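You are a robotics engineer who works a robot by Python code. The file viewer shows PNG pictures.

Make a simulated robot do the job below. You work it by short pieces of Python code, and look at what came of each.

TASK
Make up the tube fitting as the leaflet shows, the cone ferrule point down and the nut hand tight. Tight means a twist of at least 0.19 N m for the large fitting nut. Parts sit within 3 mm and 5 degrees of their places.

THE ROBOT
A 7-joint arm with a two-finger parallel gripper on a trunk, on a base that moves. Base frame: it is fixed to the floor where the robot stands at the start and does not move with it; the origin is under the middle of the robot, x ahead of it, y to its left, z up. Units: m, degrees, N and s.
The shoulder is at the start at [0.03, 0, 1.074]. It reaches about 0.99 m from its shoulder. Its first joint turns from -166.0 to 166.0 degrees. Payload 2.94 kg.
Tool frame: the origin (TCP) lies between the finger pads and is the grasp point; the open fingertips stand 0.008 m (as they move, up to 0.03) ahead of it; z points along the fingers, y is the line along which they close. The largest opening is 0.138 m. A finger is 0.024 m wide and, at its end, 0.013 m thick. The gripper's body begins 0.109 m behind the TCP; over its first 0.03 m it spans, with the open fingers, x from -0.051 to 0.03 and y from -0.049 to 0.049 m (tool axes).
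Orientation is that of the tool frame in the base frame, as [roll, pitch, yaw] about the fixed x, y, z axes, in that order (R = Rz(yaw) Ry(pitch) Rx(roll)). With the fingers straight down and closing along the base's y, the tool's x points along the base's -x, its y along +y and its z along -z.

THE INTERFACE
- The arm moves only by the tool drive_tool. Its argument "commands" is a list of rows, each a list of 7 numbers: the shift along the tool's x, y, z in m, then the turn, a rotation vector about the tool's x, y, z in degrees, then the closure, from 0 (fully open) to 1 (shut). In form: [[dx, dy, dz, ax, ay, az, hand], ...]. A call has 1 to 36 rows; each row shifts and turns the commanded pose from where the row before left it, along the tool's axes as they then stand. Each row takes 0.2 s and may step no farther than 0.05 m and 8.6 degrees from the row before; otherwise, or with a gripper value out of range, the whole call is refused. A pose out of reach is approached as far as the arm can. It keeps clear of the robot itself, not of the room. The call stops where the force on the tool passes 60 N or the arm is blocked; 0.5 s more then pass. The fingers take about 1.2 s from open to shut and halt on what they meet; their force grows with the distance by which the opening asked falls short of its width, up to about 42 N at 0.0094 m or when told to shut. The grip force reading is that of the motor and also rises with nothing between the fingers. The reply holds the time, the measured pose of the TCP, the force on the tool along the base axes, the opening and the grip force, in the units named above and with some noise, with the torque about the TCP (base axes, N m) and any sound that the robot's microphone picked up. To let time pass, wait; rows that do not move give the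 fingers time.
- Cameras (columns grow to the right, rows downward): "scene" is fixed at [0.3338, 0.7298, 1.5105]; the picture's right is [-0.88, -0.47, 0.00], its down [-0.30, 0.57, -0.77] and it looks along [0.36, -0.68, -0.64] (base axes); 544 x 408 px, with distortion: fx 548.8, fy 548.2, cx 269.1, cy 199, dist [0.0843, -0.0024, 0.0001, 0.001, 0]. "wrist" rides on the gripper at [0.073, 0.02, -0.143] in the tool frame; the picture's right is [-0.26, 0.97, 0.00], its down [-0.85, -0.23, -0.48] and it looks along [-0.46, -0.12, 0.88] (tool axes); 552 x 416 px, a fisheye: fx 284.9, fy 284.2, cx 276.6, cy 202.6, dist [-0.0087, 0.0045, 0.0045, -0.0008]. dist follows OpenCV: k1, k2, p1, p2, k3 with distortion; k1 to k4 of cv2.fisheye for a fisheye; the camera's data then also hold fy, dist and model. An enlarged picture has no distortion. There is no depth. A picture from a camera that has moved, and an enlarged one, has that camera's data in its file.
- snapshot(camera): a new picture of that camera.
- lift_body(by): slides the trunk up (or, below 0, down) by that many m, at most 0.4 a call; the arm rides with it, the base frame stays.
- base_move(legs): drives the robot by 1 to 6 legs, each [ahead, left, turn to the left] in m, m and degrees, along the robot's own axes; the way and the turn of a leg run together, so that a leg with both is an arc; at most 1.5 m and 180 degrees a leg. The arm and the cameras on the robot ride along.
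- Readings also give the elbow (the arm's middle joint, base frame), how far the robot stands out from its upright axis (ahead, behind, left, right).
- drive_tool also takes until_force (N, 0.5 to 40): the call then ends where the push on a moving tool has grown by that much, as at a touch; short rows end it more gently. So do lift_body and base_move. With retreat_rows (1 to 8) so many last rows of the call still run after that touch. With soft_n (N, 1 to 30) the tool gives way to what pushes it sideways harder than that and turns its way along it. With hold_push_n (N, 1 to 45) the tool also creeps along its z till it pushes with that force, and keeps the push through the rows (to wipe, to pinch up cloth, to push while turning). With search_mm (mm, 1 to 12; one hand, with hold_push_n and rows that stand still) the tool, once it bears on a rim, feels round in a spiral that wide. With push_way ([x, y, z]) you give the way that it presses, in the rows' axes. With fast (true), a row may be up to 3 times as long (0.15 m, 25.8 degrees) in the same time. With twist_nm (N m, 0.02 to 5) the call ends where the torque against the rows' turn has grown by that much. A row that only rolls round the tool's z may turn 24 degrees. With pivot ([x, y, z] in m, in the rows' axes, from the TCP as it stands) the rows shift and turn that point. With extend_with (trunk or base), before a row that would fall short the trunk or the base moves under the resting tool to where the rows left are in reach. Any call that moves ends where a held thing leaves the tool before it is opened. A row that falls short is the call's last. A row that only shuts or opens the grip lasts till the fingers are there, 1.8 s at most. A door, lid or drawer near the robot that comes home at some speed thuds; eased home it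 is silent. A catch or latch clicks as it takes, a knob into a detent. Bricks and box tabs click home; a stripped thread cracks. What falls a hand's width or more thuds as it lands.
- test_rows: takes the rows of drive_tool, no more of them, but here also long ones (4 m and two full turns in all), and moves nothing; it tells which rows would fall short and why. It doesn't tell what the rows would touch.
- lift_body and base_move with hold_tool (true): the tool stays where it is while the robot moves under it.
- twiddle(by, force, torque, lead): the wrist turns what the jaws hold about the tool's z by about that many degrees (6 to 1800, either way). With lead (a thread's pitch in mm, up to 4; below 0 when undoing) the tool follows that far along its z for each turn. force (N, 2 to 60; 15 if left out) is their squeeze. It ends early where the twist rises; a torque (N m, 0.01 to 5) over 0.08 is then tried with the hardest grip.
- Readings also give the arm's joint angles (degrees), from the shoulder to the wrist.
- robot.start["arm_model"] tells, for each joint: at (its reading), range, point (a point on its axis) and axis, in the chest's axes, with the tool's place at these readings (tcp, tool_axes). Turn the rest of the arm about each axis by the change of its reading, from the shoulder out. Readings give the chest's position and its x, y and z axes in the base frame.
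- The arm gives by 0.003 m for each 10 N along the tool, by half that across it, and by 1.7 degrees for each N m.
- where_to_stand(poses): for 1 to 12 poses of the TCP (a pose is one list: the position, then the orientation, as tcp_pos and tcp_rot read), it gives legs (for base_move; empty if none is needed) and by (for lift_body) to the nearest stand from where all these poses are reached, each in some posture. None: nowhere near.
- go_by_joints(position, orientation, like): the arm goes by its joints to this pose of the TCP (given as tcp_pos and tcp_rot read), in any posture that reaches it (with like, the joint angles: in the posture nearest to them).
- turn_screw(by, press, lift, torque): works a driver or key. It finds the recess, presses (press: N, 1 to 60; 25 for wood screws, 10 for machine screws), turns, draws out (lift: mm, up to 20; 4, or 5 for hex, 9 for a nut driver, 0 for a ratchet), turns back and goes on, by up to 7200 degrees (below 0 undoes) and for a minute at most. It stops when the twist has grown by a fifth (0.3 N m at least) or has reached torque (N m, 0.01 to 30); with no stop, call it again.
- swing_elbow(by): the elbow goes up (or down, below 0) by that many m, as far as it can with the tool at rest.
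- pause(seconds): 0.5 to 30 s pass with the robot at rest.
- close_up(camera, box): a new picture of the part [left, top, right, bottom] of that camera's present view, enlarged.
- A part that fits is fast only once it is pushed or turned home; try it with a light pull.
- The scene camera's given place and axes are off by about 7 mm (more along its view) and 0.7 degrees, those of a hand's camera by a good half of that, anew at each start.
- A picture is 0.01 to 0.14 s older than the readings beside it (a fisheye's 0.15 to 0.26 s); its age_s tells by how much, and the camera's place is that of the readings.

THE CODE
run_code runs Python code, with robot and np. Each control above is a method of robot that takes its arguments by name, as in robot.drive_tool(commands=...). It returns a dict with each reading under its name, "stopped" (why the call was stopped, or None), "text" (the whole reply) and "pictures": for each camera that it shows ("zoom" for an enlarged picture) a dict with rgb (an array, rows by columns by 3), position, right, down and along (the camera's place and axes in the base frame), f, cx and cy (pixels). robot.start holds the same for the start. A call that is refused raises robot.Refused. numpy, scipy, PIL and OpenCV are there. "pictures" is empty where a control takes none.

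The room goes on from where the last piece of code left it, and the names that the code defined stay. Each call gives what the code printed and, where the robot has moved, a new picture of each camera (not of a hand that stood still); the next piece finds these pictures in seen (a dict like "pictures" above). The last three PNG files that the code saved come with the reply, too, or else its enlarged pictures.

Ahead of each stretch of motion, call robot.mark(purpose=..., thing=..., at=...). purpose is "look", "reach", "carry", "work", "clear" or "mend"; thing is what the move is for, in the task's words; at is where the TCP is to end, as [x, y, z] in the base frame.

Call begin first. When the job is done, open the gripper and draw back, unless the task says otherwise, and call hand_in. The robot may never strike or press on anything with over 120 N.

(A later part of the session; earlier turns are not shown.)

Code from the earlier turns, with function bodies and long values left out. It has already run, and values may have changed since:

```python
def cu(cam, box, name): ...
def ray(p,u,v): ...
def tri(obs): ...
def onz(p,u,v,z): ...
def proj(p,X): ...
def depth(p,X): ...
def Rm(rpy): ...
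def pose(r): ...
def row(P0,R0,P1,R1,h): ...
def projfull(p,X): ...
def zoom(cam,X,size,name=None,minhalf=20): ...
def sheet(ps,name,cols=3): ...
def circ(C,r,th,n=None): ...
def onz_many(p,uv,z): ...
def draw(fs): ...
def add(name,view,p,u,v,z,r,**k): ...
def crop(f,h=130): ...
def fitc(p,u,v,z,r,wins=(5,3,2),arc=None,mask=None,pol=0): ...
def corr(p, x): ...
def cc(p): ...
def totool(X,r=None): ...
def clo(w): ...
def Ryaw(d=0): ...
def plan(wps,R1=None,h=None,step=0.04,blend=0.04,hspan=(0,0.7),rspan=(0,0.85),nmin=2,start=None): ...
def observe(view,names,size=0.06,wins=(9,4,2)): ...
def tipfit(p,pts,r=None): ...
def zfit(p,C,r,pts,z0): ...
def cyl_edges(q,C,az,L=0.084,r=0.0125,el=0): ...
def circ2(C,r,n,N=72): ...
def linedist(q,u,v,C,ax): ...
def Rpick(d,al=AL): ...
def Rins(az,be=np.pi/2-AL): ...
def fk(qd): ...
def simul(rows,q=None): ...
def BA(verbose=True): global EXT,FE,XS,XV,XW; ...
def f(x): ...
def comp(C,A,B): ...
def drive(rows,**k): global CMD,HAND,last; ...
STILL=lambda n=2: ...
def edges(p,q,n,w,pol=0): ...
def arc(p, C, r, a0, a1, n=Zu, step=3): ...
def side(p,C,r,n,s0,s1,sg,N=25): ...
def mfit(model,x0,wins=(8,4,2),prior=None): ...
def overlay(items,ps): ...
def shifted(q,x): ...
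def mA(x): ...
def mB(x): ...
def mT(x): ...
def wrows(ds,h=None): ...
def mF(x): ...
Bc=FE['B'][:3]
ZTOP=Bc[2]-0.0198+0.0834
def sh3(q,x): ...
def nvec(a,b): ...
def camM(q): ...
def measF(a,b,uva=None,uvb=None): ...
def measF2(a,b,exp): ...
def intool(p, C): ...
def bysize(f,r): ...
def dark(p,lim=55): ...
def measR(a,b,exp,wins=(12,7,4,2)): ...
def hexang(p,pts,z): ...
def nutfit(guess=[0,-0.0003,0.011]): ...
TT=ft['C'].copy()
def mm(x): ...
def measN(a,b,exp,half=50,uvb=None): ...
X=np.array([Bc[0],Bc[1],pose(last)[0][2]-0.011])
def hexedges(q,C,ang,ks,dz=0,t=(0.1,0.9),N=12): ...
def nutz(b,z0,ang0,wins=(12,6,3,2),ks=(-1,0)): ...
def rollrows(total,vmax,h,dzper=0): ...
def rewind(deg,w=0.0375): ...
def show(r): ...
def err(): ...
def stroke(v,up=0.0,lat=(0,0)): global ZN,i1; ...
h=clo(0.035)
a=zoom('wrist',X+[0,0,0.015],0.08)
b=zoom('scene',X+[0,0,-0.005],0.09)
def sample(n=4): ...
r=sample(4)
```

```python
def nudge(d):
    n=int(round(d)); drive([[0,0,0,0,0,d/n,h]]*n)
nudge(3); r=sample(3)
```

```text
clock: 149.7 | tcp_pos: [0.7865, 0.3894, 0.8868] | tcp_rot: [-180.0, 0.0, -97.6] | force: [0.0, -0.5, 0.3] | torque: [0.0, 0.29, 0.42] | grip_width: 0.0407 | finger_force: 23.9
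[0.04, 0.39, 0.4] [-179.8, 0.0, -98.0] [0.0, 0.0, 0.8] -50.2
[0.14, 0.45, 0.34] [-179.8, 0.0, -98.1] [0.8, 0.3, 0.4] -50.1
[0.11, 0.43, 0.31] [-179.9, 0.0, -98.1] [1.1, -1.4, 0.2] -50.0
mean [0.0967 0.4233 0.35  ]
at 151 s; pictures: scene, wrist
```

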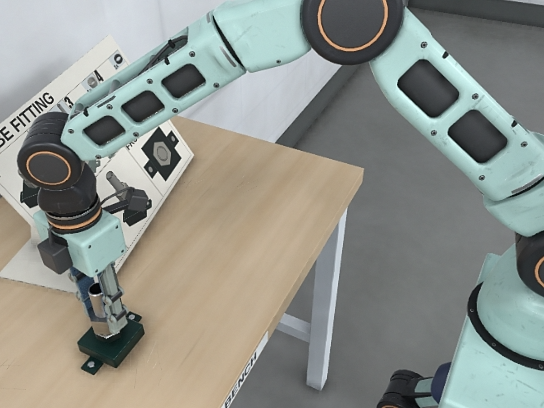

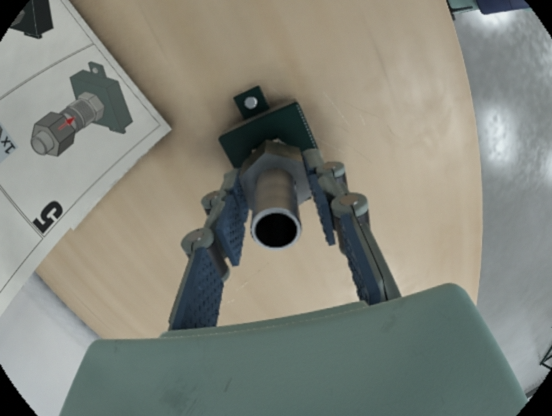

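```python
nudge(3); r=sample(2)
```

```text
clock: 152.1 | tcp_pos: [0.7866, 0.3894, 0.8868] | tcp_rot: [-179.9, 0.0, -100.5] | force: [1.5, -1.1, -0.7] | torque: [0.2, 0.17, 0.55] | grip_width: 0.0407 | finger_force: 24.2
[0.13, 0.31, 0.45] [-179.9, -0.1, -101.0] [1.3, -0.3, 1.4] -47.5
[0.2, 0.26, 0.47] [-179.9, -0.1, -101.1] [0.1, -1.1, 0.8] -47.4
mean [0.165 0.285 0.46 ]
at 153 s; pictures: scene, wrist
```

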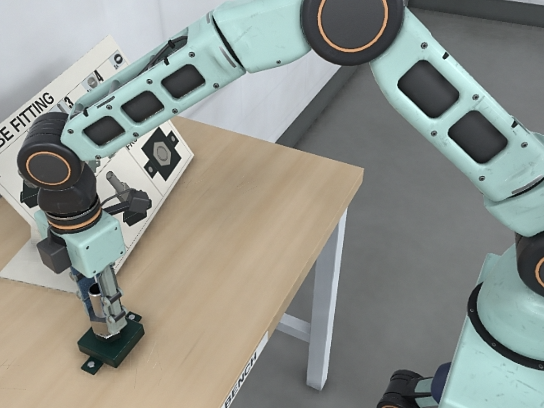

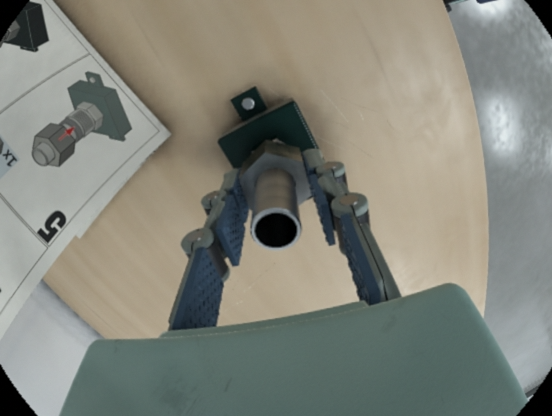

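```python
last=r; CMD=pose(last); end=CMD[0]+[-0.10,-0.08,0.16]
robot.mark(purpose="clear",thing="fitting nut",at=list(end))
drive([[0,0,0,0,0,0,clo(0.075)]])
drive(plan([CMD[0]+[0,0,0.135],end],None,0.0,start=CMD,blend=0.05,hspan=(0.4,0.41))+[[0,0,0,0,0,0,0.0]])
b=zoom('scene',Bc+[0,0,0.005],0.11); a=zoom('wrist',Bc+[0,0,0.01],0.13)
i1=nutz(b,0.8748,139)
q=cc(b); u,v=proj(q,TT); ft=fitc(q,u,v,ZTOP,0.0103,wins=(8,4,2),pol=1); print('tube top',ft['C'],'was',TT)
sheet([b,a],'a.png')
```

```text
clock: 153.9 | tcp_pos: [0.7865, 0.3895, 0.8868] | tcp_rot: [-180.0, 0.0, -101.5] | force: [0.1, -0.2, 0.7] | mean force: [0.29, 0.26, 0.09] | torque: [0.0, 0.01, 0.01] | grip_width: 0.0745 | finger_force: 0.1
clock: 156.4 | tcp_pos: [0.6848, 0.309, 1.0459] | tcp_rot: [-180.0, 0.0, -101.5] | force: [0.9, -1.3, 0.3] | torque: [-0.02, 0.0, 0.0] | grip_width: 0.1382 | finger_force: 0.1
  fit med 0.24 inl 42 / 48
nut top z 0.8749  corner az 139.1  side -0.36 mm
tube top [0.7871 0.3876 0.9224] was [0.7871 0.3877 0.9224]
at 156 s; pictures: scene, wrist, a.png
```

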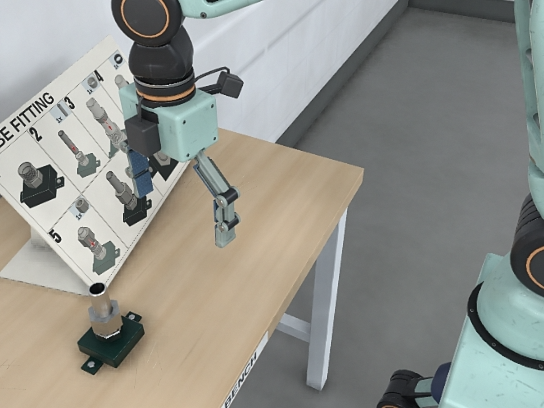

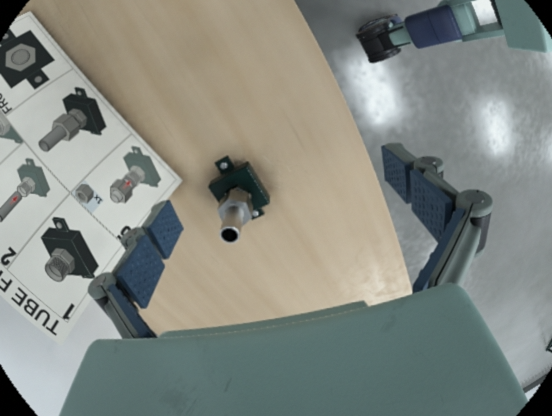

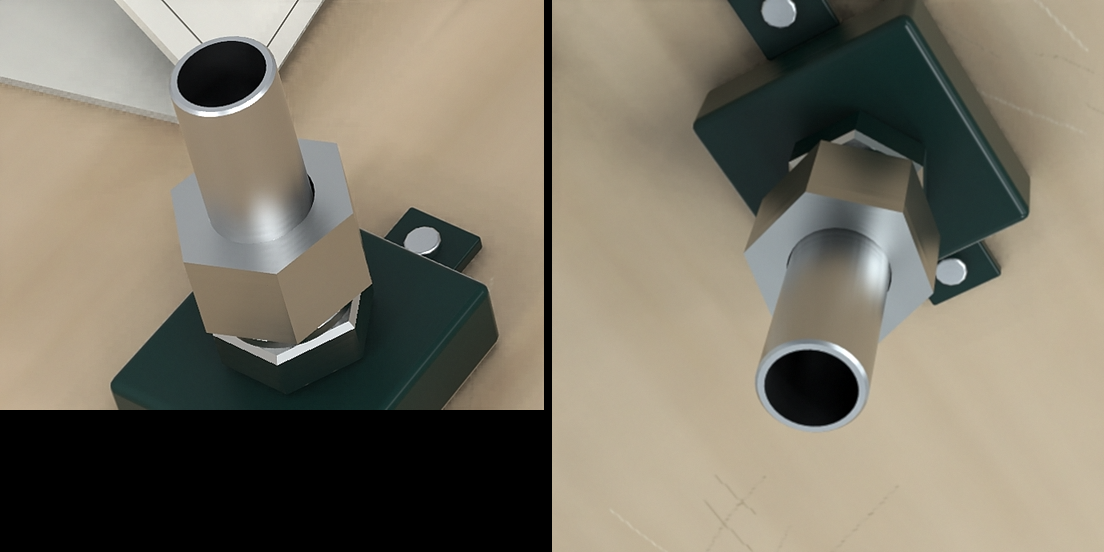

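Request:
hand_in()

```text
Handed in.
```

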